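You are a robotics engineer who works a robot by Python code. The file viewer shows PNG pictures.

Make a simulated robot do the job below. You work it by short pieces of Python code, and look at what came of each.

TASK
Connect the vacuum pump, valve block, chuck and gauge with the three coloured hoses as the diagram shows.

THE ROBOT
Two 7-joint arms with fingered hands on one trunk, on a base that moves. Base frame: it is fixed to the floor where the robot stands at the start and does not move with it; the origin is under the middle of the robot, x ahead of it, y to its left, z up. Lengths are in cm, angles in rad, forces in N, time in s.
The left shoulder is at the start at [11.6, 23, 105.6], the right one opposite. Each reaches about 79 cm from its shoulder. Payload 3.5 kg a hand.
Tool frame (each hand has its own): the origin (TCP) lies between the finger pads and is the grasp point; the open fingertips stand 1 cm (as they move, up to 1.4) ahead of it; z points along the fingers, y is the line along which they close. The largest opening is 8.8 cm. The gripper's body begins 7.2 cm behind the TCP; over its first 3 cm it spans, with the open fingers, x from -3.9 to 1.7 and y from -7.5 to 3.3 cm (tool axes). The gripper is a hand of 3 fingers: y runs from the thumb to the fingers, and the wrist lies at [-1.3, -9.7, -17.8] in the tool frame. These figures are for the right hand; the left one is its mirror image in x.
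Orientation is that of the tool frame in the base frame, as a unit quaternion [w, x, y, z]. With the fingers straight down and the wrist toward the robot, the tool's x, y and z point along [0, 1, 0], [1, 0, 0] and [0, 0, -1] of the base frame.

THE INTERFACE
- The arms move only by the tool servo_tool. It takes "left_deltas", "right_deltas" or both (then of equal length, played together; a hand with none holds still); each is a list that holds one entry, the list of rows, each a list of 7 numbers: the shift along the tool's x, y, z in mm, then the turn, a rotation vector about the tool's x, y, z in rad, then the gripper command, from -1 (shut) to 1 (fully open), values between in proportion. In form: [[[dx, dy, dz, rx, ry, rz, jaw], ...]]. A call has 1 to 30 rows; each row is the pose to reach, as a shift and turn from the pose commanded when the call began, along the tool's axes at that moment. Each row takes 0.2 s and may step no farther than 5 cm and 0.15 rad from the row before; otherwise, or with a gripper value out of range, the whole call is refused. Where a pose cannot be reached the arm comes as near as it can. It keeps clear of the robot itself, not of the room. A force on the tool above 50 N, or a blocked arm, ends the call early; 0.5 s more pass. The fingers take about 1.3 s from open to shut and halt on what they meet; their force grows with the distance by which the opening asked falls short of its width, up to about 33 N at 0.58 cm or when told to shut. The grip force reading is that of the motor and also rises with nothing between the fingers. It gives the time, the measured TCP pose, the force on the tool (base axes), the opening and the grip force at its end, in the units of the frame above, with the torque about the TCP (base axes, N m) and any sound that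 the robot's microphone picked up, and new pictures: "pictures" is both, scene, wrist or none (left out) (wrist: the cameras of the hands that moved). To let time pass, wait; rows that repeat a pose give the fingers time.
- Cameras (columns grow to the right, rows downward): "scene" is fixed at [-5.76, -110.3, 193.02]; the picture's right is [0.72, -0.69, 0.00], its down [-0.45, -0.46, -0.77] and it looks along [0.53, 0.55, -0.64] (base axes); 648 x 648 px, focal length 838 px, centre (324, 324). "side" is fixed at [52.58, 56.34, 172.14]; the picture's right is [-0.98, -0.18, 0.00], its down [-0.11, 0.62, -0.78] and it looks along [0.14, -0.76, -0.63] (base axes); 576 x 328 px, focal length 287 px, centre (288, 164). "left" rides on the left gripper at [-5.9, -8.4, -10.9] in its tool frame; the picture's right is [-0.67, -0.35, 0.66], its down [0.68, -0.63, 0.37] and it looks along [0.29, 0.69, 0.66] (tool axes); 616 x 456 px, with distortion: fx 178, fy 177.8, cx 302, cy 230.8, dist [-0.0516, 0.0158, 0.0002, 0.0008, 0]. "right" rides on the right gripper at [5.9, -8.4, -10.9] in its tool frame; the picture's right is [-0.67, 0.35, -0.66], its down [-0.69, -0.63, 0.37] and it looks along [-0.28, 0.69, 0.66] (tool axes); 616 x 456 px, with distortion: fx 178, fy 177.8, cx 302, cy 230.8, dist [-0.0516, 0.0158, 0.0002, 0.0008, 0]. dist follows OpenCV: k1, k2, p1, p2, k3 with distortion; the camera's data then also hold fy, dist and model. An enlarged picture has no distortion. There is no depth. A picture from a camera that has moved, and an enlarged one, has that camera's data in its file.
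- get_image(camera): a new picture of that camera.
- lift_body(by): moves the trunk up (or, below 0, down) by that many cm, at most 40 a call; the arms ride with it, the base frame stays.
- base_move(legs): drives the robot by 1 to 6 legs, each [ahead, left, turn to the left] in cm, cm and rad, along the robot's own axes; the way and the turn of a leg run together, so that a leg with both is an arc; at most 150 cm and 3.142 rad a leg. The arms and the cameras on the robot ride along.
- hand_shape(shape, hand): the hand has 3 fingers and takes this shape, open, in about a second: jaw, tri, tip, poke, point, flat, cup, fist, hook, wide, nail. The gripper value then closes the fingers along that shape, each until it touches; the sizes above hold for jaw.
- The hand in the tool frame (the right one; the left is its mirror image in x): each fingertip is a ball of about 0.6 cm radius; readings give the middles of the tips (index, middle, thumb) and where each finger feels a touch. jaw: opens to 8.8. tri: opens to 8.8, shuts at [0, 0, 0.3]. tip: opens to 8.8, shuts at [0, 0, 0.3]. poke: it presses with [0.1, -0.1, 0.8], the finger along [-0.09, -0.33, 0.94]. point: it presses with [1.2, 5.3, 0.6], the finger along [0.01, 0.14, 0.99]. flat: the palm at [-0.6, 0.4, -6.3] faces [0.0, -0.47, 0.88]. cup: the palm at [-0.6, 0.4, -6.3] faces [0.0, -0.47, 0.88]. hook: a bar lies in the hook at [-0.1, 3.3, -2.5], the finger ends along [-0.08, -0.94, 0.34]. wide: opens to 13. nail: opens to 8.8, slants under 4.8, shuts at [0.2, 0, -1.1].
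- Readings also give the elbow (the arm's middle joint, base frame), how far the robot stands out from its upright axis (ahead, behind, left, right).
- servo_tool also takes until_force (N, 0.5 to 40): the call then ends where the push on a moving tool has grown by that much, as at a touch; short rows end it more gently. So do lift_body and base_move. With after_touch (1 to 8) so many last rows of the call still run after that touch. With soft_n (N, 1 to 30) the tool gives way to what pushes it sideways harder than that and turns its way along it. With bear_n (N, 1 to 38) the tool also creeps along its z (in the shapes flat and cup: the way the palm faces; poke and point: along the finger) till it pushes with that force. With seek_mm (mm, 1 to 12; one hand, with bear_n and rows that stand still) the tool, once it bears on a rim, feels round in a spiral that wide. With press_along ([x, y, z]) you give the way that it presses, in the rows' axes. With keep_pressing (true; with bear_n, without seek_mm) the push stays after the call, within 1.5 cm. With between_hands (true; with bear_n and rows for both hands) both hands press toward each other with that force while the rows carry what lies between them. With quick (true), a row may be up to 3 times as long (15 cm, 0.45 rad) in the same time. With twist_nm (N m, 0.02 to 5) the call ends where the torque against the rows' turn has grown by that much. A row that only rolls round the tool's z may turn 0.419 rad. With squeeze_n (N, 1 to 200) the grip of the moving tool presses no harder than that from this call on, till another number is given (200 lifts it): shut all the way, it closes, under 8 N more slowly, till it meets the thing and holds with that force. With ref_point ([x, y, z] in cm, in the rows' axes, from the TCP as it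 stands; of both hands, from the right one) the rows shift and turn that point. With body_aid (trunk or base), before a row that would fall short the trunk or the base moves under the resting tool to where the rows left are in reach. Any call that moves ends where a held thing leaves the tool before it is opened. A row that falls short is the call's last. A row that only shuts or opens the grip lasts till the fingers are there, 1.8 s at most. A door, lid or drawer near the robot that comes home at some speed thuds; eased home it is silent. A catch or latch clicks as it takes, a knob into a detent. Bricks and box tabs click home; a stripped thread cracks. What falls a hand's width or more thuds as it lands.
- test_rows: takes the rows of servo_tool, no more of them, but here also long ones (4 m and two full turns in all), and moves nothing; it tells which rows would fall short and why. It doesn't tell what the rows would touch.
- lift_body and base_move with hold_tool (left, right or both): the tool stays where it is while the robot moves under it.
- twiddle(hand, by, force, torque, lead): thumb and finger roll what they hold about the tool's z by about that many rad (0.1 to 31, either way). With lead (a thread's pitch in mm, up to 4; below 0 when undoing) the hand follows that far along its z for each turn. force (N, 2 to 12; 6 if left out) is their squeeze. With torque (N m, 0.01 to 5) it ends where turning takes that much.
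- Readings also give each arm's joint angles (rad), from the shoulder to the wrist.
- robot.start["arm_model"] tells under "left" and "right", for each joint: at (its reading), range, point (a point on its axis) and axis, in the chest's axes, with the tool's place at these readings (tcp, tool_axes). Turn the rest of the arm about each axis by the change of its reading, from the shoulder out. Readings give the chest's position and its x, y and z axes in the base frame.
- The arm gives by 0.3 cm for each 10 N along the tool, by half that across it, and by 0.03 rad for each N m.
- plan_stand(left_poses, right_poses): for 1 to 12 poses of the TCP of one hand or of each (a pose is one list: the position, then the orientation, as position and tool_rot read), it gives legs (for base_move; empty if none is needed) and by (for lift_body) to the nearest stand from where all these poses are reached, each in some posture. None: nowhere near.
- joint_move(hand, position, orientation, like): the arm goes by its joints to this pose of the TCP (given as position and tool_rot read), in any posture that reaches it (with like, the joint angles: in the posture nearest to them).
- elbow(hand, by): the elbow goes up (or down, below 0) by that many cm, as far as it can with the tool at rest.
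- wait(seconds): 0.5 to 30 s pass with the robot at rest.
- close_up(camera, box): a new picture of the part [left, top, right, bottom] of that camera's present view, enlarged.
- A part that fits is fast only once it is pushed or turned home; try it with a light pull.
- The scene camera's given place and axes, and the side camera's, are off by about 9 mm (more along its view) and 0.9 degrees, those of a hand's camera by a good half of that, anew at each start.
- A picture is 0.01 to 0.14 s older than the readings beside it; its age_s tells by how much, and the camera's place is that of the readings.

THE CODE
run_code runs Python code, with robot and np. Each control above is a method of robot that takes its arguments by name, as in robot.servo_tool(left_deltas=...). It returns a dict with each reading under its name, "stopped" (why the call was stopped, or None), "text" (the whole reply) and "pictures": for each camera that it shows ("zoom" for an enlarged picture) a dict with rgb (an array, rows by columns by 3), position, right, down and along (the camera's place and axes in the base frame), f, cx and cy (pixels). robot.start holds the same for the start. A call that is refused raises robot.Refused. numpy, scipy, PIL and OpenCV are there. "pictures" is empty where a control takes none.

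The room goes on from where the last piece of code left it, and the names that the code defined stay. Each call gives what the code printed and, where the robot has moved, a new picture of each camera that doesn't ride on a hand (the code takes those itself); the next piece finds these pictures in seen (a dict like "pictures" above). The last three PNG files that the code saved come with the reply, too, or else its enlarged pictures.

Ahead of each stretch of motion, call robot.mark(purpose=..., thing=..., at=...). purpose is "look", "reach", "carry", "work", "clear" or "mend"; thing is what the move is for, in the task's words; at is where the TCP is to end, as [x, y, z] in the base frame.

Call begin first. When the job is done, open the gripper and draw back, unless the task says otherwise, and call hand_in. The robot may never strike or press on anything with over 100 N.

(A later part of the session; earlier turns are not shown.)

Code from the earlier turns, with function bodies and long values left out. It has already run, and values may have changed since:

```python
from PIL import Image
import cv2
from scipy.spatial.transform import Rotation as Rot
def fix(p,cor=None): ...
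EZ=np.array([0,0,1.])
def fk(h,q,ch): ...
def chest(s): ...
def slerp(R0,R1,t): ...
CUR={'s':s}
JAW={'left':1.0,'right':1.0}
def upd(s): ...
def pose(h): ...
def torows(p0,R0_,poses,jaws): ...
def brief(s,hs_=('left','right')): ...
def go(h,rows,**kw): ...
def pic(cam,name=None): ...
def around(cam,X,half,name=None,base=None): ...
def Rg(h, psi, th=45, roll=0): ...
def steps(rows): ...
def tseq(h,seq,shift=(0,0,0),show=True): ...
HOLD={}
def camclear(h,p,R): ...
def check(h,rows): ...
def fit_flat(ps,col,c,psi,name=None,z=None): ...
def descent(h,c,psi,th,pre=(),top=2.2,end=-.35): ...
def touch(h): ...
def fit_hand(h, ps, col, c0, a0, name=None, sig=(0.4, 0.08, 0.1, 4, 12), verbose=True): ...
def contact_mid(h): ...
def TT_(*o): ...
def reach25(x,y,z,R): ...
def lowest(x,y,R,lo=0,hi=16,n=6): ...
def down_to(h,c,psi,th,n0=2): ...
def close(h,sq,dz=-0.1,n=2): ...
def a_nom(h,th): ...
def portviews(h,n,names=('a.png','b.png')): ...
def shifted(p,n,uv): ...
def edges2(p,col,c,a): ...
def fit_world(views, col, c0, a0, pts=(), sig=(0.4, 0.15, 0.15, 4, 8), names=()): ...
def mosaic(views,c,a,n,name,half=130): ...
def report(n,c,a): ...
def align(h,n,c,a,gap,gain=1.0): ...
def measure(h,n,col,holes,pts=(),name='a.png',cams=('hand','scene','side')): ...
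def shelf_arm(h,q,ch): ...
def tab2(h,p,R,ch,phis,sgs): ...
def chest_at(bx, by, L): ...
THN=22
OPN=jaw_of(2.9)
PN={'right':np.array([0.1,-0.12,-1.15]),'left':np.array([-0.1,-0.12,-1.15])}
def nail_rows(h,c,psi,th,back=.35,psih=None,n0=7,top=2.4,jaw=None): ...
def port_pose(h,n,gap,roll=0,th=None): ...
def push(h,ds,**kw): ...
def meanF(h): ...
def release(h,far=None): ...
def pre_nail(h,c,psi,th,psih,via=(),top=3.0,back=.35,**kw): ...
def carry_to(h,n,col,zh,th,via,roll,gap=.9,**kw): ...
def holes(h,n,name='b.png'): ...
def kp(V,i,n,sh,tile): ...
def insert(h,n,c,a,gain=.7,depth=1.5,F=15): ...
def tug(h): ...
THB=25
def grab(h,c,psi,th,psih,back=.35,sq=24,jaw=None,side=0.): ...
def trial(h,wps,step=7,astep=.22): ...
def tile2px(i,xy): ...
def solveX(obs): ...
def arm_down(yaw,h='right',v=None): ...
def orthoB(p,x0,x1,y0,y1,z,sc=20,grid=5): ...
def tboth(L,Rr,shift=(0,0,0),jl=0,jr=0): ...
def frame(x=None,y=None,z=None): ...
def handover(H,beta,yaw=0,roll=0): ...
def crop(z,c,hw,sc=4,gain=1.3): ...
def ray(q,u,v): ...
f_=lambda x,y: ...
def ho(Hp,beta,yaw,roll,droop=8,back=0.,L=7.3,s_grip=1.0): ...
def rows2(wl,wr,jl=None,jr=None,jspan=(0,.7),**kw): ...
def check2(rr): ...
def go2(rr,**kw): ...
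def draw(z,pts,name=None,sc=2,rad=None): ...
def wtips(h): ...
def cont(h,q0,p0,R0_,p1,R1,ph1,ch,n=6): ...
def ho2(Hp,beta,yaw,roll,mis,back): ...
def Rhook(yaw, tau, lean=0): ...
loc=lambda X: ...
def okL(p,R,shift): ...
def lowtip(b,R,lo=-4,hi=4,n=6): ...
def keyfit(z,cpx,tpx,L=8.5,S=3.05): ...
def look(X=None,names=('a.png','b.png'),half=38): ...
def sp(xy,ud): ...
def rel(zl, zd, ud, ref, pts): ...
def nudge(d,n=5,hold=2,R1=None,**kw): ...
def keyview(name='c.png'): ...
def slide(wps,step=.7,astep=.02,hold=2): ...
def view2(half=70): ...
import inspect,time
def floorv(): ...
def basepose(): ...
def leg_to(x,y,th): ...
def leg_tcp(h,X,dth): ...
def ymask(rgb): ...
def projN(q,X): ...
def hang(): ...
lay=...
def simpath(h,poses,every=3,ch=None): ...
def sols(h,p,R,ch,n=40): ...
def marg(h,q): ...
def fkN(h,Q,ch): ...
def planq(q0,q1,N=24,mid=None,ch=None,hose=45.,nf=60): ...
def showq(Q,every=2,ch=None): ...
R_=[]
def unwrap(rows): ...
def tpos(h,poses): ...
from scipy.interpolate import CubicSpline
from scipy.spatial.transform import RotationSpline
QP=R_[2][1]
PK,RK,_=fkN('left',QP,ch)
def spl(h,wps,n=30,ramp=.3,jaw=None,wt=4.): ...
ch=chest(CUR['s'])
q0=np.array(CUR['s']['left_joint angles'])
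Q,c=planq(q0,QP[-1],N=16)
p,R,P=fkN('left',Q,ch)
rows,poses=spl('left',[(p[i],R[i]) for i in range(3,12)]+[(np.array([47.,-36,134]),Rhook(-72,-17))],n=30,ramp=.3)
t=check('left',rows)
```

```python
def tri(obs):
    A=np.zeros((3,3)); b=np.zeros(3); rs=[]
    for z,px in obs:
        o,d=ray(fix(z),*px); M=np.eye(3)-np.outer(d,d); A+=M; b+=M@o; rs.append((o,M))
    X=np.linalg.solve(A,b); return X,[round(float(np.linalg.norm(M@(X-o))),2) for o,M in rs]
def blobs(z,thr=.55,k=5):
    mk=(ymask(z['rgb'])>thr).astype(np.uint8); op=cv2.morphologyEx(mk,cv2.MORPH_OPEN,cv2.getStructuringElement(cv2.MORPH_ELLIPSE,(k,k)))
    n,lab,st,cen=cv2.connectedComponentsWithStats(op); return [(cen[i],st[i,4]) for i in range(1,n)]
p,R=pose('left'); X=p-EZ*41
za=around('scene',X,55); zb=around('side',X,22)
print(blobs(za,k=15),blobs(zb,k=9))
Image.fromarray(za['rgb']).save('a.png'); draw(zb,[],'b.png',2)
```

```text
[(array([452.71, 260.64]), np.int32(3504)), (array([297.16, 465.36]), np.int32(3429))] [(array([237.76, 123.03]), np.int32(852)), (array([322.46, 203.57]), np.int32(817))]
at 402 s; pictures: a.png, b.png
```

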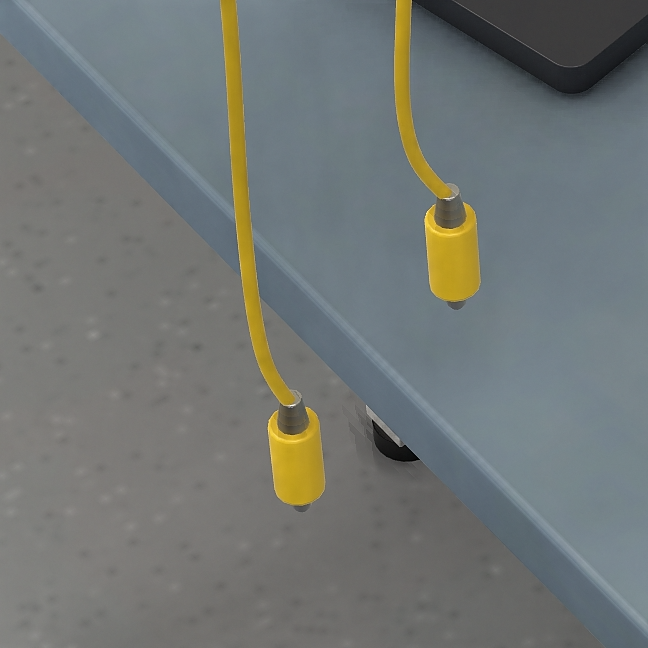

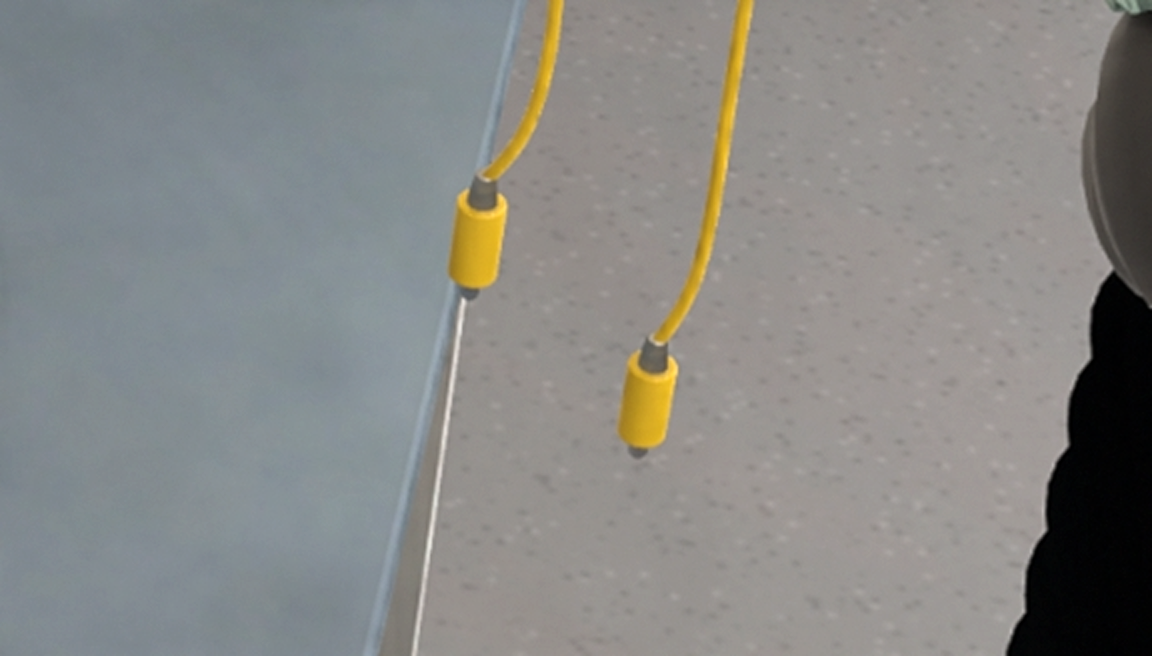

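```python
A_=tri([(za,(452.7,260.6)),(zb,(237.8,123.0))]); B_=tri([(za,(297.2,465.4)),(zb,(322.5,203.6))]); print(A_,B_,p)
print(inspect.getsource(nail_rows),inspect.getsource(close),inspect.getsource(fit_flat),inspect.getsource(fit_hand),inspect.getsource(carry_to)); print(PN,OPN,THB,THN,HOLD)
print(pose('right')[1].round(2))
for psi in(-120,-90,-60,-30):
    Rr=Rg('right',psi,THB); print(psi,tseq('right',[('v',np.array([50,-72,108.]),slerp(pose('right')[1],Rr,.7)),('a',np.array([63,-55,92.]),Rr),('b',np.array([63,-55,85.]),Rr)],show=False))
```

```text
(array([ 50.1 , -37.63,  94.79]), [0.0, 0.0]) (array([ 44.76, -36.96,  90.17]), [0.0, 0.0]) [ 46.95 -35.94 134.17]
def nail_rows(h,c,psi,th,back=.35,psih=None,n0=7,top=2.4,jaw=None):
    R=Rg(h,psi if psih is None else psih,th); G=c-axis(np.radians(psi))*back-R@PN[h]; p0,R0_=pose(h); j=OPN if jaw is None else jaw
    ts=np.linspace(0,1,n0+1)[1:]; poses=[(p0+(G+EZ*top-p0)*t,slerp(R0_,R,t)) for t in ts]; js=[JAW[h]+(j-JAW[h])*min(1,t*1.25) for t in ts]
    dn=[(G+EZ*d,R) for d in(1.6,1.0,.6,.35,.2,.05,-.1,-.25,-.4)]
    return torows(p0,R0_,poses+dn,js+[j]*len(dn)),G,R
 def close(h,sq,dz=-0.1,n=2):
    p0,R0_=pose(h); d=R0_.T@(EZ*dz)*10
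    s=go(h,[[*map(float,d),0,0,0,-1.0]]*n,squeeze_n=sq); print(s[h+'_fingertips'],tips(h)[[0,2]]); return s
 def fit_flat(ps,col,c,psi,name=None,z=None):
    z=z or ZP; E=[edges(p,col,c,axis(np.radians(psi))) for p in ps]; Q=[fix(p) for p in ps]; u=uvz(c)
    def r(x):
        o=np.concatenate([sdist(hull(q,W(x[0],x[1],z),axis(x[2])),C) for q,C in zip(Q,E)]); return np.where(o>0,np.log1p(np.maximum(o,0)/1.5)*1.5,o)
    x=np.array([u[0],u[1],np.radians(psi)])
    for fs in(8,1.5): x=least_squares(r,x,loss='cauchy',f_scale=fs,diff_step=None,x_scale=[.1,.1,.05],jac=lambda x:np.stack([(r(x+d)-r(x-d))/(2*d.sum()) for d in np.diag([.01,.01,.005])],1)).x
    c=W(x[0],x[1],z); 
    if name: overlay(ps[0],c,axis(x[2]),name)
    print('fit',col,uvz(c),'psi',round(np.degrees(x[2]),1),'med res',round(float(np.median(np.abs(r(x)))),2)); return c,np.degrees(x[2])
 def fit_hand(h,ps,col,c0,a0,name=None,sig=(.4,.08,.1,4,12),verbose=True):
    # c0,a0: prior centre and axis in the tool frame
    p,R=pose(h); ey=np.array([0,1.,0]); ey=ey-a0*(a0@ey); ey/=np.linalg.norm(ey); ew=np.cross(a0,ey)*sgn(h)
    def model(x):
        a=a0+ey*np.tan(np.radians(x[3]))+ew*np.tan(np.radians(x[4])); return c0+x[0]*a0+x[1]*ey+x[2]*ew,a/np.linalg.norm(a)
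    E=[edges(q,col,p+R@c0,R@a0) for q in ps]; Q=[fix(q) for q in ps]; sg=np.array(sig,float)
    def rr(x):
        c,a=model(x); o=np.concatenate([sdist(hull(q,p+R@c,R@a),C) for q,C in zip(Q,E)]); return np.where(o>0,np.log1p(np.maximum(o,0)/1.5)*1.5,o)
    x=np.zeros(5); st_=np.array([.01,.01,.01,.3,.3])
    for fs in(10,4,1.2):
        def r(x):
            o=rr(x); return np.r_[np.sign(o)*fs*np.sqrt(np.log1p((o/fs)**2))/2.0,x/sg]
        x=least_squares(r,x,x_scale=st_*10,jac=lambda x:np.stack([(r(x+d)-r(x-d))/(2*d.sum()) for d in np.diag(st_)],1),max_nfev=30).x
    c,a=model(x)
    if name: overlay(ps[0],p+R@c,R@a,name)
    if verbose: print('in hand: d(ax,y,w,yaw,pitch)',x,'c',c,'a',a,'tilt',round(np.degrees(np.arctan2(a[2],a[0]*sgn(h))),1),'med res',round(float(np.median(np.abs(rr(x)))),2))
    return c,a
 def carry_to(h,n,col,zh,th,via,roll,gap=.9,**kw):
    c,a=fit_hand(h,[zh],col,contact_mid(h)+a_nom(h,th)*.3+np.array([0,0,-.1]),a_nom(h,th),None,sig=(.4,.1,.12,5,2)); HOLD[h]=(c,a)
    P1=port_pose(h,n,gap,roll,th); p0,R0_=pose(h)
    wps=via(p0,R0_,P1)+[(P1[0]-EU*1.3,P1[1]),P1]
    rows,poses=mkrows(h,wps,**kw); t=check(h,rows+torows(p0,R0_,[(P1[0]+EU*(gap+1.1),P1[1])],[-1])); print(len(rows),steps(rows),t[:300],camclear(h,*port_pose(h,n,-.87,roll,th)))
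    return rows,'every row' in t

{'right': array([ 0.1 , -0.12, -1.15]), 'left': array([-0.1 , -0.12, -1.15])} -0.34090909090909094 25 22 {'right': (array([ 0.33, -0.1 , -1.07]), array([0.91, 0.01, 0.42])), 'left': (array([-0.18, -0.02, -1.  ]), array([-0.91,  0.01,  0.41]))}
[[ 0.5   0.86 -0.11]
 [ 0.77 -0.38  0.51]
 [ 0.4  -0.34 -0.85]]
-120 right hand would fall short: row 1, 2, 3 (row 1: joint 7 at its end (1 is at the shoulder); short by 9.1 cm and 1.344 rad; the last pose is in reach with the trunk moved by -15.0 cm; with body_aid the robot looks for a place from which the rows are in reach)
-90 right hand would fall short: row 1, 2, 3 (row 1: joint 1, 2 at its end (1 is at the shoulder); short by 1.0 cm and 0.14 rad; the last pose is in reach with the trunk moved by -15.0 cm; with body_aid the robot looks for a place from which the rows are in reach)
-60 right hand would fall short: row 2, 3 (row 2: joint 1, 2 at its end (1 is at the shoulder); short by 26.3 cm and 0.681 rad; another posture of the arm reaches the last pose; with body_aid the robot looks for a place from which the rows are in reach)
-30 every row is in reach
at 402 s; pictures: scene, side
```

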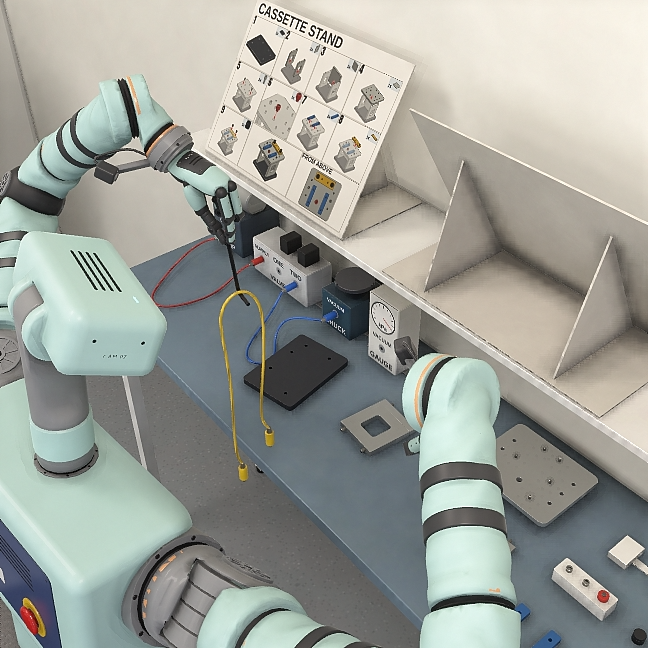

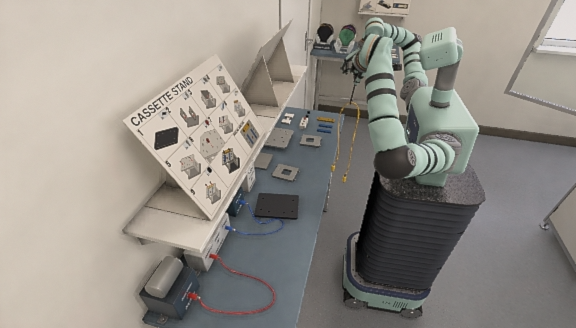

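```python
YW=-66
lay=[('a',np.array([62,9,134.]),Rhook(YW,-17)),('b',np.array([66,7,132.]),Rhook(YW,-17)),('c',np.array([66,0,125.5]),Rhook(YW,-17)),('d',np.array([66,-13,112.]),Rhook(YW,-17)),('e',np.array([66,-23,101.]),Rhook(YW,-14)),('f',np.array([66,-27,96.]),Rhook(YW,-8))]
b0=basepose()
def dd(bx,by): return (bx-b0[0],by-b0[1],0)
Rready=Rg('right',60,THB)
for bx,by in[(18,-2),(22,0),(26,0),(26,6),(22,6)]:
    print((bx,by),'L',tseq('left',lay,shift=dd(bx,by),show=False)[:110])
    for psi in(30,60,90,115):
        Rr=Rg('right',psi,THB); P1=port_pose('right','one',.9,14,THB); P2=port_pose('right','one',-.9,14,THB)
        seq=[('r',np.array([bx+30,by-42,106.]),Rready),('v',np.array([60,-8,98.]),Rr),('a',np.array([64,3,84.7]),Rr),('b',np.array([65,3,92.]),Rr),('c',np.array([74,3,93.]),Rg('right',psi*.3,THB,14)),('p',)+P1,('q',)+P2]
        print('    ',psi,tseq('right',seq,shift=dd(bx,by),show=False)[:130])
```

```text
(18, -2) L every row is in reach
     30 right hand would fall short: row 2, 3, 4, 5, 6, 7 (row 2: joint 4 at its end (1 is at the shoulder); short by 38.0 cm and 0.506 ra
     60 right hand would fall short: row 2, 3, 4, 5, 6, 7 (row 2: joint 4 at its end (1 is at the shoulder); short by 37.2 cm and 0.0 rad;
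     90 right hand would fall short: row 2, 3, 4, 5, 6, 7 (row 2: joint 1, 4 at its end (1 is at the shoulder); short by 36.4 cm and 0.489
     115 right hand would fall short: row 2, 3, 4, 5, 6, 7 (row 2: joint 1, 4 at its end (1 is at the shoulder); short by 34.1 cm and 0.838
(22, 0) L every row is in reach
     30 right hand would fall short: row 2, 3, 4, 5, 6, 7 (row 2: joint 4 at its end (1 is at the shoulder); short by 35.1 cm and 0.506 ra
     60 right hand would fall short: row 2, 3, 4, 5, 6, 7 (row 2: joint 1, 4 at its end (1 is at the shoulder); short by 34.2 cm and 0.0 r
     90 right hand would fall short: row 2, 3, 4, 5, 6, 7 (row 2: joint 1, 4 at its end (1 is at the shoulder); short by 33.7 cm and 0.489
     115 right hand would fall short: row 2, 3, 4, 5, 6, 7 (row 2: joint 1, 4 at its end (1 is at the shoulder); short by 32.6 cm and 0.873
(26, 0) L every row is in reach
     30 right hand would fall short: row 2, 3, 4, 5, 6, 7 (row 2: joint 4 at its end (1 is at the shoulder); short by 34.5 cm and 0.506 ra
     60 right hand would fall short: row 2, 3, 4, 5, 6, 7 (row 2: joint 1, 4 at its end (1 is at the shoulder); short by 33.8 cm and 0.0 r
     90 right hand would fall short: row 2, 3, 4, 5, 6, 7 (row 2: joint 1, 4 at its end (1 is at the shoulder); short by 33.1 cm and 0.489
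     115 right hand would fall short: row 2, 3, 4, 5, 6, 7 (row 2: joint 1, 4 at its end (1 is at the shoulder); short by 32.7 cm and 0.89 
(26, 6) L every row is in reach
     30 right hand would fall short: row 2, 3, 4, 5, 6, 7 (row 2: joint 4 at its end (1 is at the shoulder); short by 28.8 cm and 0.506 ra
     60 right hand would fall short: row 2, 3, 4, 5, 6, 7 (row 2: joint 4 at its end (1 is at the shoulder); short by 28.6 cm and 0.0 rad;
     90 right hand would fall short: row 2, 3, 4, 5, 6, 7 (row 2: joint 1, 4 at its end (1 is at the shoulder); short by 27.1 cm and 0.471
     115 right hand would fall short: row 2, 3, 4, 5, 6, 7 (row 2: joint 1, 4 at its end (1 is at the shoulder); short by 26.1 cm and 0.838
(22, 6) L every row is in reach
     30 right hand would fall short: row 2, 3, 4, 5, 6, 7 (row 2: joint 4 at its end (1 is at the shoulder); short by 29.5 cm and 0.524 ra
     60 right hand would fall short: row 2, 3, 4, 5, 6, 7 (row 2: joint 4 at its end (1 is at the shoulder); short by 28.8 cm and 0.0 rad;
     90 right hand would fall short: row 2, 3, 4, 5, 6, 7 (row 2: joint 1, 4 at its end (1 is at the shoulder); short by 27.7 cm and 0.471
     115 right hand would fall short: row 2, 3, 4, 5, 6, 7 (row 2: joint 1, 4 at its end (1 is at the shoulder); short by 25.3 cm and 0.785
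at 402 s; pictures: scene, side
```

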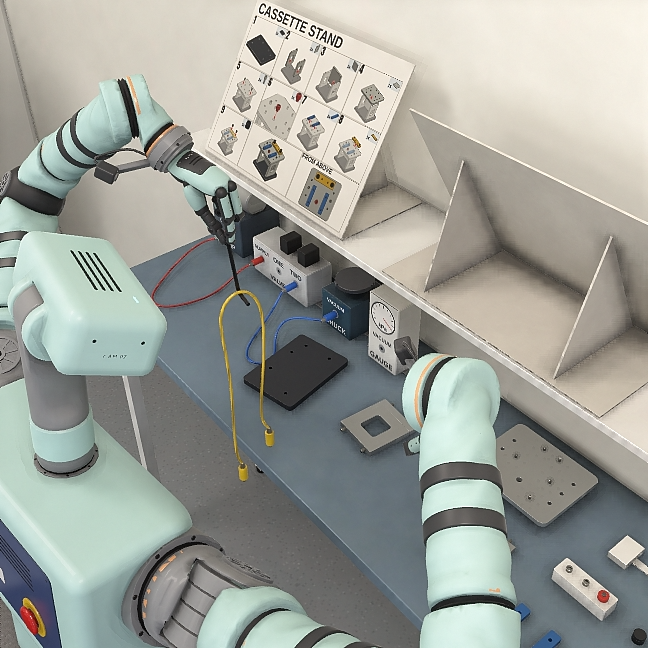

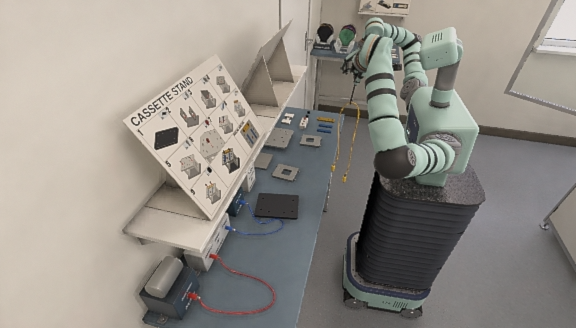

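```python
for bx,by in[(18,0),(22,0),(26,0),(22,6),(26,8)]:
    print((bx,by))
    for psi in(30,60,90,115):
        Rr=Rg('right',psi,THB); P1=port_pose('right','one',.9,14,THB); P2=port_pose('right','one',-.9,14,THB)
        seq=[(np.array([bx+36,by-56,102.]),Rready),(np.array([bx+44,by-30,97.]),Rg('right',(psi+60)/2,THB)),(np.array([64,-4,93.]),Rr),(np.array([64,3,84.7]),Rr),(np.array([65,3,92.]),Rr),(np.array([74,3,93.]),Rg('right',psi*.3,THB,14)),P1,P2]
        L=[(np.array([bx+42,by+38,112.]),Rhook(-35,-10))]*len(seq)
        print('    ',psi,tboth(L,seq,shift=dd(bx,by),jl=-1,jr=OPN)[:150])
```

```text
(18, 0)
     30 right hand would fall short: row 3, 4, 5, 6, 7, 8 (row 3: joint 1, 2 at its end (1 is at the shoulder); short by 19.6 cm and 0.192 rad; the last pose 
     60 right hand would fall short: row 3, 4, 5, 7, 8 (row 3: joint 5 at its end (1 is at the shoulder); short by 24.1 cm and 0.0 rad; the last pose is in re
     90 right hand would fall short: row 3, 4, 5, 6, 7, 8 (row 3: joint 5 at its end (1 is at the shoulder); short by 11.8 cm and 0.122 rad; the last pose is 
     115 right hand would fall short: row 7, 8 (row 7: the arm is stretched; short by 1.5 cm and 0.087 rad; the last pose is in reach with the trunk moved by -
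(22, 0)
     30 right hand would fall short: row 3, 4, 5, 6, 7, 8 (row 3: joint 1, 2 at its end (1 is at the shoulder); short by 19.3 cm and 0.192 rad; another postur
     60 right hand would fall short: row 3, 4, 5, 6 (row 3: joint 5 at its end (1 is at the shoulder); short by 24.3 cm and 0.0 rad; another posture of the ar
     90 right hand would fall short: row 3, 4, 5, 6 (row 3: joint 5 at its end (1 is at the shoulder); short by 14.8 cm and 0.157 rad; another posture of the 
     115 right hand would fall short: row 4 (row 4: joint 5 at its end (1 is at the shoulder); short by 2.0 cm and 0.0 rad; another posture of the arm reaches 
(26, 0)
     30 right hand would fall short: row 3, 4, 5, 6, 7, 8 (row 3: joint 1, 2, 5 at its end (1 is at the shoulder); short by 19.5 cm and 0.192 rad; another pos
     60 right hand would fall short: row 3, 4, 5, 6 (row 3: joint 5 at its end (1 is at the shoulder); short by 25.4 cm and 0.0 rad; another posture of the ar
     90 right hand would fall short: row 3, 4, 5, 6, 7 (row 3: joint 4, 5 at its end (1 is at the shoulder); short by 16.3 cm and 0.157 rad; another posture o
     115 right hand would fall short: row 4, 5, 6 (row 4: joint 5 at its end (1 is at the shoulder); short by 7.6 cm and 0.0 rad; another posture of the arm re
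(22, 6)
     30 right hand would fall short: row 3, 4, 5, 6, 7, 8 (row 3: joint 1, 2 at its end (1 is at the shoulder); short by 13.7 cm and 0.175 rad; another postur
     60 right hand would fall short: row 3, 4, 5, 6 (row 3: joint 5 at its end (1 is at the shoulder); short by 18.6 cm and 0.0 rad; another posture of the ar
     90 right hand would fall short: row 3, 4, 5, 6, 7 (row 3: joint 5 at its end (1 is at the shoulder); short by 8.0 cm and 0.105 rad; another posture of th
     115 every row is in reach
(26, 8)
     30 right hand would fall short: row 3, 4, 5, 6, 7, 8 (row 3: joint 1, 2, 5 at its end (1 is at the shoulder); short by 12.2 cm and 0.175 rad; another pos
     60 right hand would fall short: row 3, 4, 5, 6 (row 3: joint 5 at its end (1 is at the shoulder); short by 17.8 cm and 0.0 rad; another posture of the ar
     90 right hand would fall short: row 3, 4, 5, 6, 7, 8 (row 3: joint 4, 5 at its end (1 is at the shoulder); short by 8.3 cm and 0.122 rad; another posture
     115 right hand would fall short: row 4, 6, 7, 8 (row 4: joint 5 at its end (1 is at the shoulder); short by 1.2 cm and 0.0 rad; another posture of the arm
at 402 s; pictures: scene, side
```

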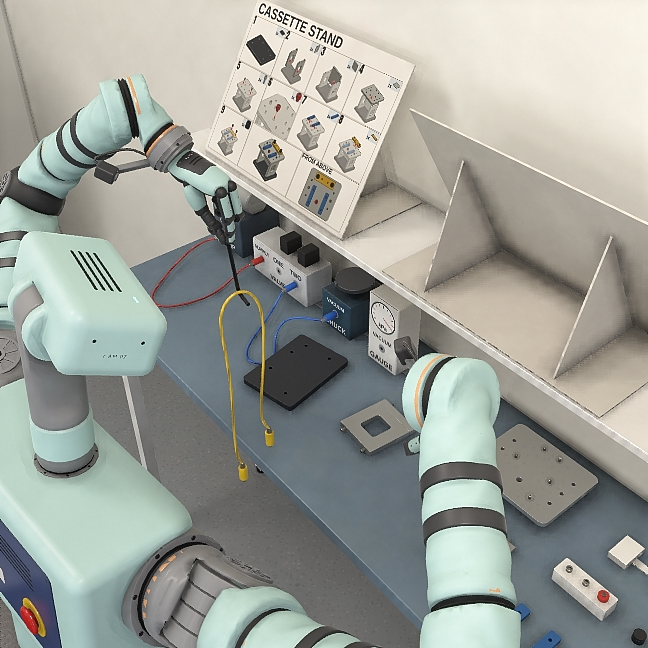

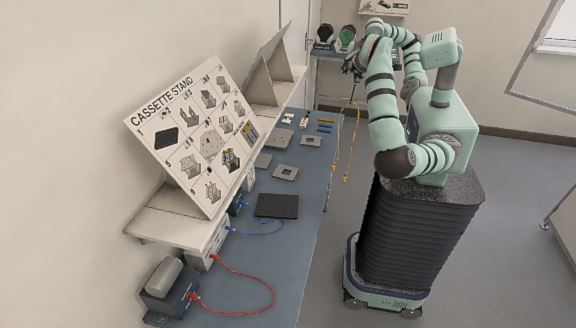

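```python
LP=(np.array([b0[0]+42,b0[1]+38,112.]),Rhook(-35,-10))
def okR(seq): return 'every row' in tboth([LP]*len(seq),seq,jl=-1,jr=OPN)
B=np.array([b0[0],b0[1],0])
for psi in(30,60,90,120):
    print('psi',psi); Rr=Rg('right',psi,THB)
    for xr in(38,44,50,56):
        line=''
        for yr in(0,-8,-16,-24,-32,-40):
            seq=[(B+[44,-46,108.],Rready),(B+[xr+2,yr-6,97.],Rr),(B+[xr,yr,90.],Rr),(B+[xr,yr,84.7],Rr)]
            line+=' X' if okR(seq) else ' .'
        print('   x',xr,line)
for roll in(6,14,22):
    print('roll',roll); R1=Rg('right',0,THB,roll)
    for xr in(52,57,62):
        line=''
        for yr in(0,-8,-16,-24,-32,-40):
            seq=[(B+[46,-46,108.],Rready),(B+[xr-4,yr-6,95.],Rg('right',20,THB,14)),(B+[xr-3,yr,88.5],R1),(B+[xr,yr,88.5],R1)]
            line+=' X' if okR(seq) else ' .'
        print('   x',xr,line)
for n in('one','gauge'):
    for roll in(0,6,10,14,22): print(n,roll,port_pose('right',n,-.87,roll,THB)[0].round(1),camclear('right',*port_pose('right',n,-.87,roll,THB)))
```

```text
psi 30
   x 38  . . . . . .
   x 44  X X X X . .
   x 50  X X X X . .
   x 56  X X X X X X
psi 60
   x 38  . . . . . X
   x 44  X X . . . X
   x 50  X X . . . X
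   x 56  X X . . X X
psi 90
   x 38  . . . X X .
   x 44  . . . X X .
   x 50  . . X X X .
   x 56  X X X X X .
psi 120
   x 38  . X X . . .
   x 44  X X X . . .
   x 50  X X . . . .
   x 56  X X . . . .
roll 6
   x 52  X X X X X X
   x 57  X X X X X X
   x 62  X X X X X X
roll 14
   x 52  X X X X X X
   x 57  X X X X X X
   x 62  X X X X X X
roll 22
   x 52  X X X X X X
   x 57  X X X X X X
   x 62  X X X X X X
one 0 [85.2  1.9 88.3] {'valves': 3.4, 'knobs': 4.7, 'motor': 3.8}
one 6 [85.2  2.1 88.3] {'valves': 3.4, 'knobs': 4.7}
one 10 [85.2  2.1 88.3] {'valves': 3.4, 'knobs': 4.7, 'shelf': 4.7}
one 14 [85.2  2.2 88.3] {'valves': 3.4, 'knobs': 4.7, 'shelf': 4.3}
one 22 [85.2  2.4 88.4] {'valves': 3.4, 'knobs': 4.4, 'shelf': 3.7}
gauge 0 [ 82.5 -30.8  88.3] {'gauge': 2.9, 'chuck': 3.8}
gauge 6 [ 82.5 -30.7  88.3] {'gauge': 1.7, 'chuck': 4.8}
gauge 10 [ 82.5 -30.6  88.3] {'gauge': 1.1, 'shelf': 4.7}
gauge 14 [ 82.5 -30.5  88.4] {'gauge': 0.5, 'shelf': 4.3}
gauge 22 [ 82.5 -30.4  88.4] {'gauge': 0.3, 'shelf': 3.6}
at 402 s; pictures: scene, side
```

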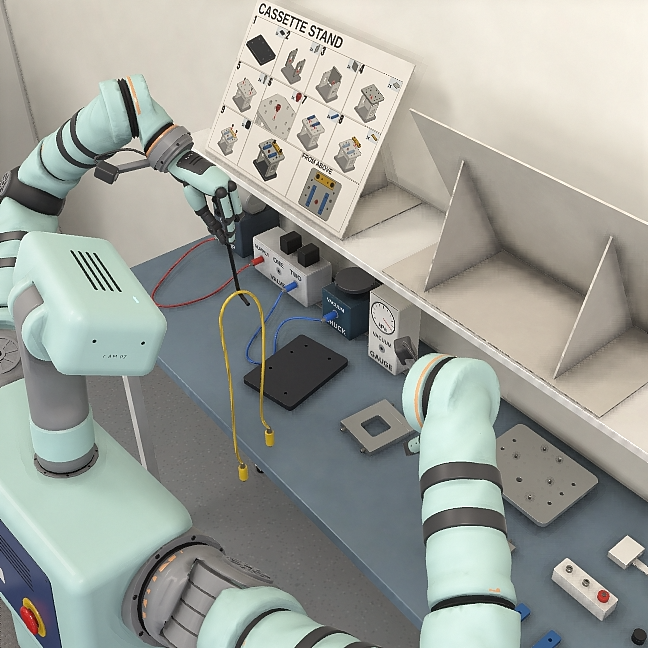

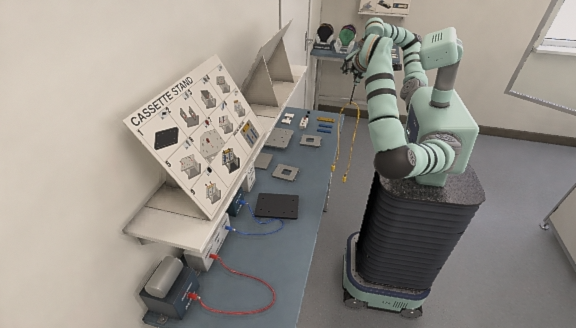

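```python
un=[('g',np.array([66,-22.5,96.2]),Rhook(YW,-5)),('h',np.array([64,-18,103.]),Rhook(YW+5,-8))]
for bx in(20,24):
    for by in(6,10,14,18):
        print((bx,by),'L',tseq('left',lay+un,shift=dd(bx,by),show=False)[:110])
ch=chest(CUR['s'])
for bx,by in[(22,8),(22,14)]:
    ch2=(ch[0]+dd(bx,by),ch[1]); print(bx,by)
    for nm,(pp,RR) in [('pick90',(np.array([65,2,84.7]),Rg('right',90,THB))),('pick60',(np.array([65,2,84.7]),Rg('right',60,THB))),('one',port_pose('right','one',-.87,10,THB)),('gauge',port_pose('right','gauge',-.87,3,THB))]:
        print('  ',nm)
        for q in sols('right',pp,RR,ch2,n=25):
            if marg('right',q)>.2: print('      ',q.round(2),'m',round(marg('right',q),2),'el',fk('right',q,ch2)[2][3].round(0))
print(CUR['s']['right_joint angles'])
```

```text
(20, 6) L left hand would fall short: row 6 (row 6: the arm would meet the robot's body; short by 1.0 cm and 0.017 rad; 
(20, 10) L left hand would fall short: row 6, 7 (row 6: the arm would meet the robot's body; short by 5.2 cm and 0.087 ra
(20, 14) L left hand would fall short: row 5, 6, 7, 8 (row 5: the arm would meet the robot's body; short by 4.3 cm and 0.
(20, 18) L left hand would fall short: row 5, 6, 7, 8 (row 5: the arm would meet the robot's body; short by 10.4 cm and 0
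(24, 6) L every row is in reach
(24, 10) L left hand would fall short: row 6 (row 6: the arm would meet the robot's body; short by 4.2 cm and 0.07 rad; a
(24, 14) L left hand would fall short: row 5, 6, 7, 8 (row 5: the arm would meet the robot's body; short by 2.9 cm and 0.
(24, 18) L left hand would fall short: row 5, 6, 7, 8 (row 5: the arm would meet the robot's body; short by 8.7 cm and 0.
22 8
   pick90
       [ 0.77  0.81 -1.08  2.15  0.69 -1.4   2.11] m 0.37 el [ 46. -33. 101.]
       [ 0.24  0.22 -0.44  2.12  0.63 -1.65  1.36] m 0.39 el [ 34. -21.  88.]
   pick60
       [ 0.45  0.35 -0.8   2.11  0.52 -2.07  2.39] m 0.4 el [ 39. -23.  90.]
       [ 1.79  0.51 -2.16  2.12  1.03 -1.57 -2.65] m 0.35 el [ 59. -18. 122.]
       [ 0.71  0.56 -1.06  2.12  2.45  2.11 -1.82] m 0.39 el [ 46. -27.  96.]
   one
       [ 1.69  0.2  -1.84  0.83 -2.28  1.68 -0.76] m 0.58 el [ 58.  -9. 116.]
       [ 1.2   0.   -0.55  0.82  2.35  2.21 -1.47] m 0.4 el [ 55.  -8. 104.]
   gauge
       [ 0.71  0.42 -0.05  1.4   0.48 -2.1   2.54] m 0.47 el [ 47. -25.  96.]
       [ 1.66  0.99 -2.06  1.42 -2.4   1.36 -0.69] m 0.46 el [ 54. -32. 122.]
       [ 0.81 -0.01  0.52  1.4   1.81  1.78 -2.28] m 0.39 el [ 48. -14.  95.]
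       [ 0.72  0.53 -0.19  1.4   2.32  2.13 -1.94] m 0.54 el [ 48. -28.  97.]
22 14
   pick90
       [ 1.17  1.11 -1.6   2.21  0.53 -1.08  2.43] m 0.31 el [ 49. -31. 113.]
       [ 0.48  0.86 -0.76  2.19  0.75 -1.33  1.79] m 0.32 el [ 40. -30.  98.]
   pick60
       [ 0.2   0.26 -0.5   2.2   0.38 -1.89  1.95] m 0.32 el [ 32. -16.  88.]
       [ 1.76  0.7  -2.24  2.22  0.86 -1.52 -2.69] m 0.3 el [ 58. -17. 122.]
       [ 0.2   0.25 -0.49  2.2   2.31  1.88 -2.42] m 0.32 el [ 32. -16.  88.]
   one
       [ 1.04  0.03 -0.31  1.04  2.07  2.27 -1.72] m 0.43 el [ 53.  -5. 100.]
       [ 1.01 -0.2   0.1   1.03  0.   -2.09  2.74] m 0.2 el [ 51.   0. 100.]
       [ 1.69  0.4  -1.87  1.05 -2.29  1.63 -0.69] m 0.57 el [ 59.  -9. 118.]
   gauge
       [ 1.65 -0.09  2.12  1.35  1.33  0.64 -2.37] m 0.31 el [ 57.  -0. 113.]
       [ 1.57  1.1  -1.98  1.36 -2.42  1.29 -0.8 ] m 0.44 el [ 52. -29. 121.]
       [ 0.8   0.13  0.56  1.34 -0.14 -1.72  1.9 ] m 0.53 el [ 49. -12.  95.]
       [ 0.7   0.4   0.17  1.34  2.21  1.92 -2.12] m 0.65 el [ 47. -19.  96.]
       [ 0.79  0.87 -0.52  1.34  0.95 -1.91  2.76] m 0.24 el [ 47. -29. 104.]
[0.761, 1.986, 0.019, 2.164, -1.534, 1.677, -2.229]
at 402 s; pictures: scene, side
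```

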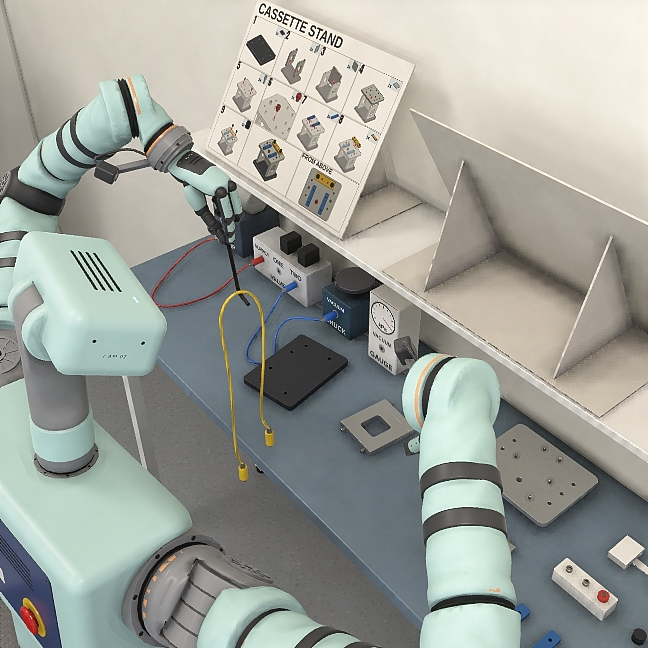

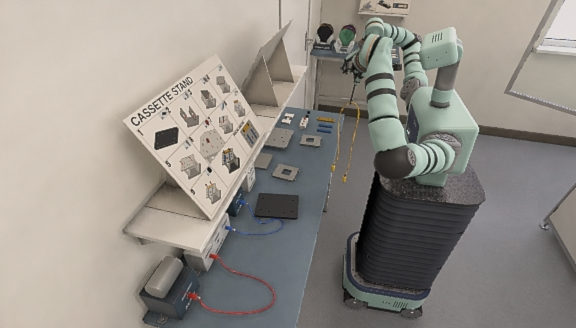

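```python
lg=leg_to(22.5,5,0); print(lg)
robot.mark(purpose='mend',thing='yellow hose',at=[57.6,14.5,134])
s=upd(robot.base_move(legs=[lg],until_force=20)); brief(s); print(basepose(),s['left_fingertips'])
k=hang()
```

```text
[10.871823093272855, 50.42705082637951, -0.008]
t 412.3 stopped None
left [57.89, 13.31, 134.12] uvz [ 56.51  18.3  134.12] F [-0.3, 0.3, -0.5] T [0.0, 0.02, 0.0] open 0.09 grip 3.1 q [1.784, 1.285, -0.602, 1.909, 2.625, -1.503, 0.522] el [48.42, 48.31, 129.86]
right [57.33, -23.0, 122.11] uvz [ 59.12 -17.92 122.11] F [0.5, 0.2, -0.6] T [0.03, 0.02, -0.03] open 3.43 grip 0.1 q [0.761, 1.986, 0.019, 2.164, -1.534, 1.677, -2.229] el [29.65, -47.2, 130.41]
    left_touch: [[-0.12, 0.3, 0.23], -, [-0.02, -0.23, 0.28]]
[23.07  3.98 -0.01] [[-0.16, 0.63, 0.3], [0.72, -0.26, -4.49], [0.03, -0.6, 0.25]]
at 416 s; pictures: scene, side, a.png, b.png
```

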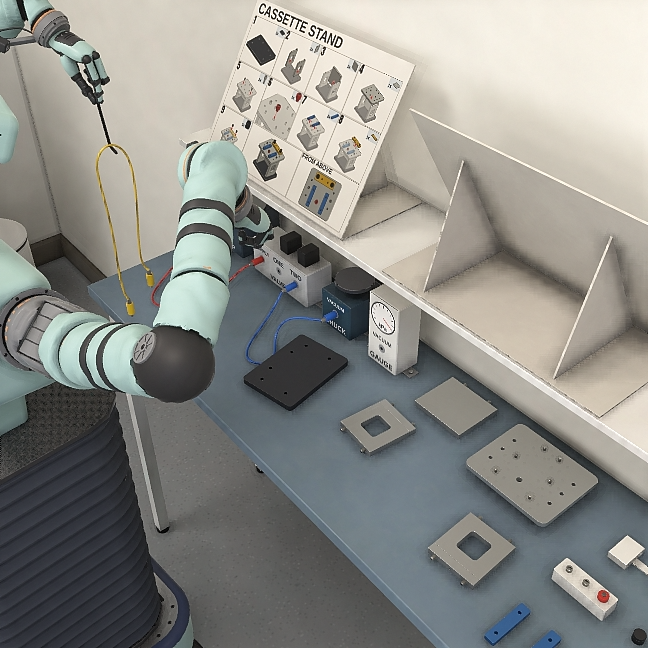

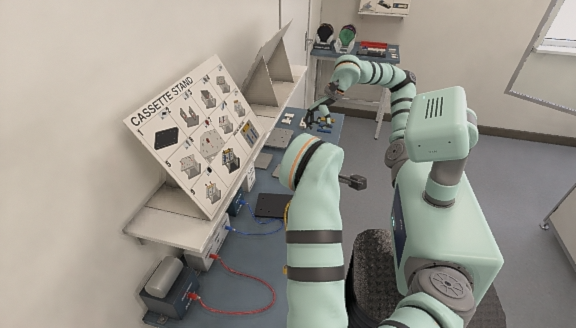

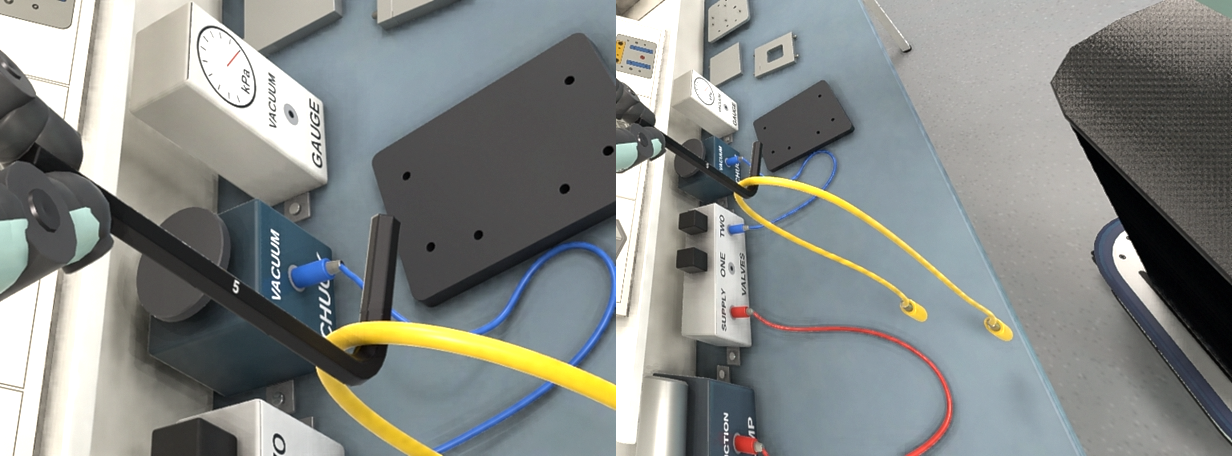

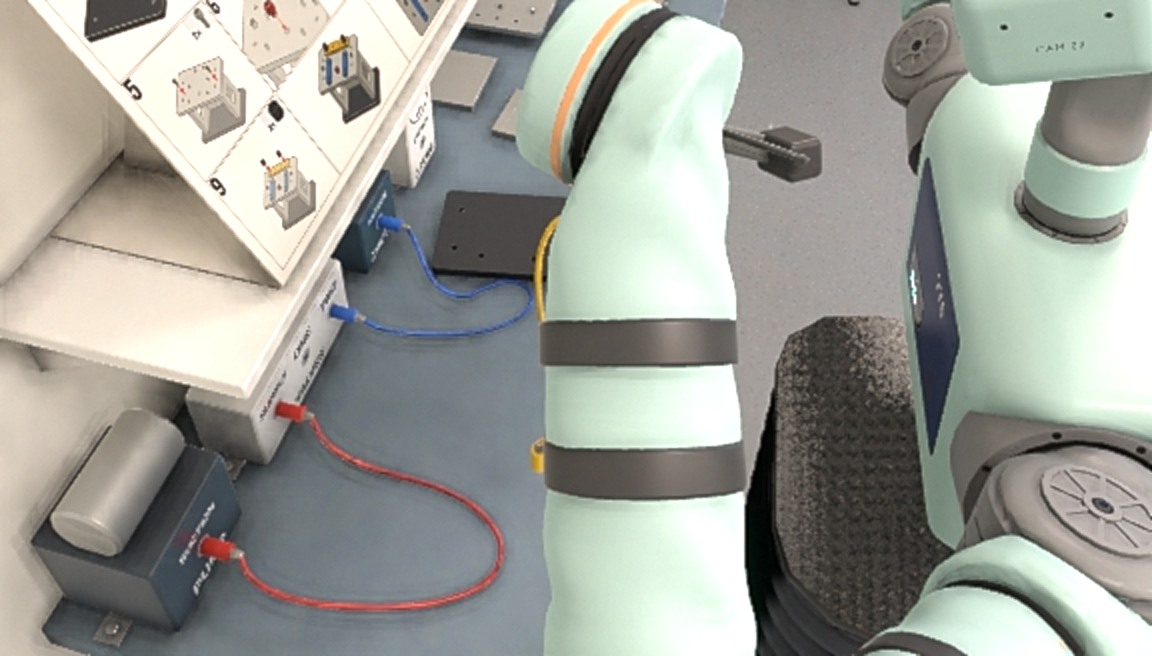

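```python
p,R=pose('left'); X=p-EZ*42
za=around('scene',X,55); zl=around('left',X,45); z1=around('left',p,16)
print(blobs(za,k=15),blobs(zl,k=11))
Image.fromarray(np.hstack([cv2.resize(za['rgb'],(456,456)),zl['rgb'],z1['rgb']])).save('a.png')
draw(around('scene',p-EZ*4,54),[],'b.png',1.5)
Image.fromarray(orthoB(pic('left'),50,90,-35,20,85.2,sc=16)).save('c.png')
```

```text
[(array([420.54, 242.47]), np.int32(2571)), (array([304.84, 413.62]), np.int32(2524))] [(array([178.31,  34.85]), np.int32(1222)), (array([32.71, 85.46]), np.int32(759)), (array([234.92,  82.5 ]), np.int32(194)), (array([184.08, 196.14]), np.int32(1254)), (array([358.57, 191.15]), np.int32(148)), (array([384.45, 216.27]), np.int32(1161))]
at 416 s; pictures: a.png, b.png, c.png
```

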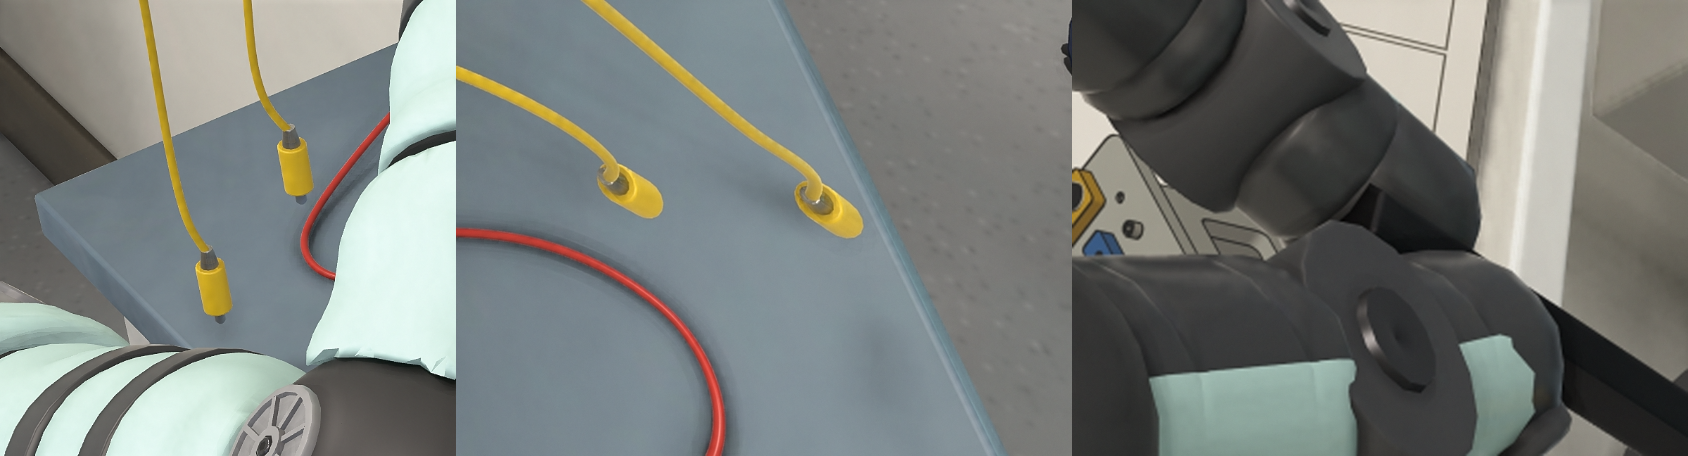

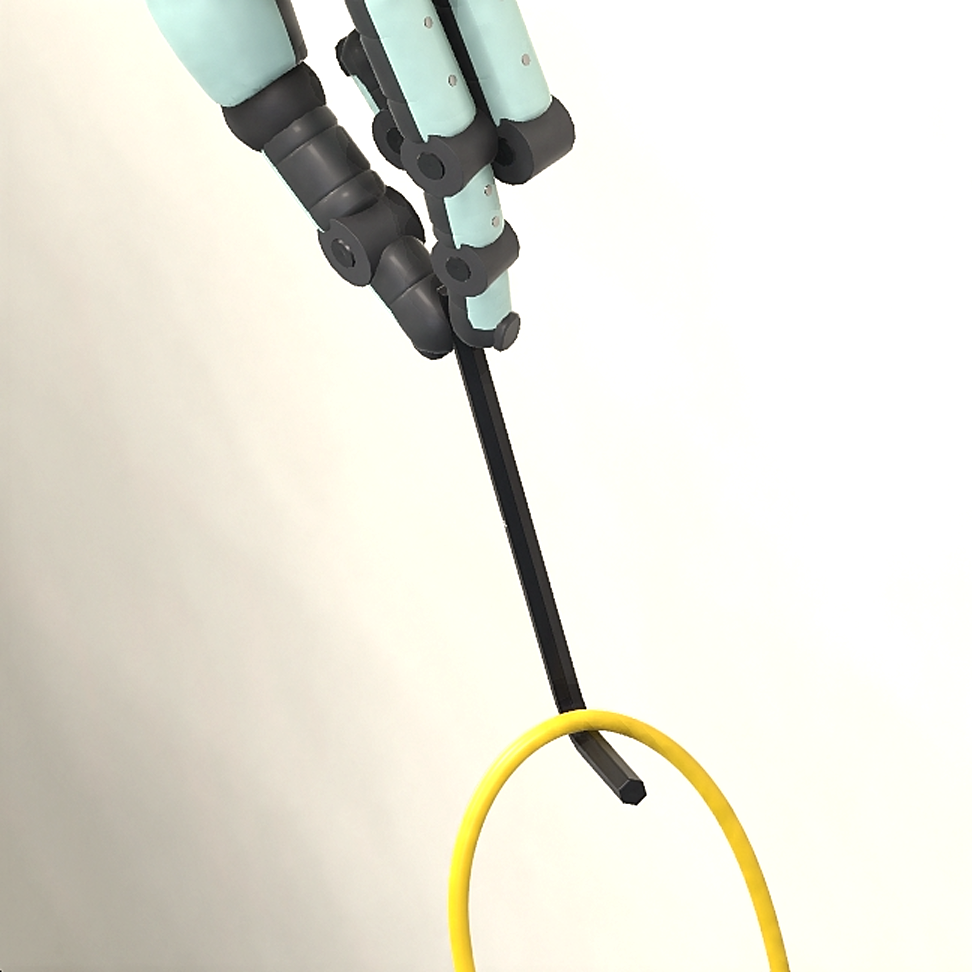

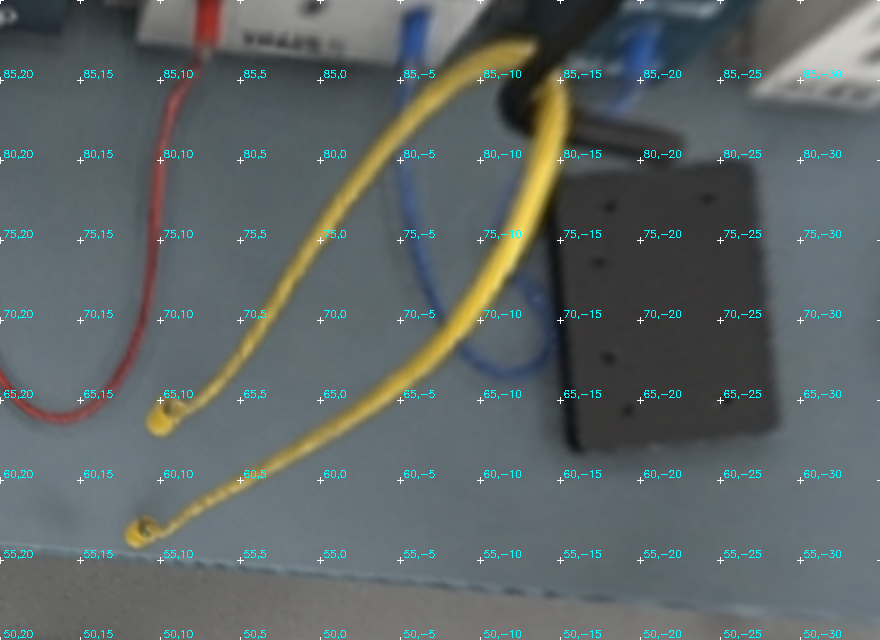

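```python
A_=tri([(za,(420.5,242.5)),(zl,(178,193))]); B_=tri([(za,(304.8,413.6)),(zl,(379,212))]); print(A_,B_,p); offA=A_[0]-p; offB=B_[0]-p; print(offA,offB)
zt=85+2.2-offB[2]; print('touch z',zt)
YW=-70; dB=np.array([-.707,-.707,0]); T0=np.array([70.2,8.3,zt])
wl=[(np.array([64,14,134.5]),Rhook(YW,-17)),(np.array([70.5,12,133.5]),Rhook(YW,-17)),(T0-dB*.8+EZ*.8,Rhook(YW,-17))]
Rr0=Rg('right',35,THB); wr=[(np.array([62,-36,116.]),slerp(pose('right')[1],Rr0,.5)),(np.array([64,-47,103.]),Rr0)]
rl,pl_=spl('left',wl,n=22,ramp=.45); rr_,pr_=spl('right',wr,n=22,ramp=.35)
rr={'left_deltas':[rl],'right_deltas':[rr_]}; print(steps(rl),steps(rr_),check2(rr))
simpath('right',pr_,every=7)
layA=[('a',T0+dB*5.5-EZ*3.9,Rhook(YW,-17)),('b',T0+np.array([-7,-9,-8.4]),Rhook(YW,-17)),('c',np.array([64.5,-12,111.]),Rhook(YW,-17)),('d',np.array([66,-22,100.]),Rhook(YW,-14)),('e',np.array([66,-26,96.]),Rhook(YW,-8))]
tseq('left',[('w',)+w_ for w_ in wl]+layA)
```

```text
(array([61.31, 12.03, 94.63]), [0.01, 0.01]) (array([55.93, 12.33, 89.98]), [0.04, 0.04]) [ 57.89  13.31 134.12]
[  3.42  -1.28 -39.49] [ -1.96  -0.98 -44.14]
touch z 131.33555970423896
(np.float64(1.543379403049711), 0.009796211429659448) (np.float64(2.267275354889845), 0.05192290304156017) every row is in reach
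0 [ 57. -23. 122.] [ 0.6   2.02  0.14  2.14 -1.51  1.63 -2.24] e 0.0 dq 0.16 el [ 29. -47. 131.] wr [ 53. -28. 135.]
7 [ 60. -31. 119.] [ 0.31  1.65  0.5   2.11 -2.14  2.04 -2.36] e 0.0 dq 0.09 el [ 32. -50. 121.] wr [ 54. -35. 132.]
14 [ 63. -43. 109.] [-0.14  1.43  0.64  2.12 -2.53  1.79 -2.24] e 0.0 dq 0.07 el [ 27. -50. 114.] wr [ 55. -42. 121.]
21 [ 64. -47. 103.] [-0.43  1.49  0.59  2.09 -2.58  1.4  -1.89] e 0.0 dq 0.03 el [ 24. -50. 116.] wr [ 55. -45. 115.]
   left ['w', 'w', 'w', 'a', 'b', 'c', 'd', 'e'] -> every row is in reach
at 416 s; pictures: scene, side
```

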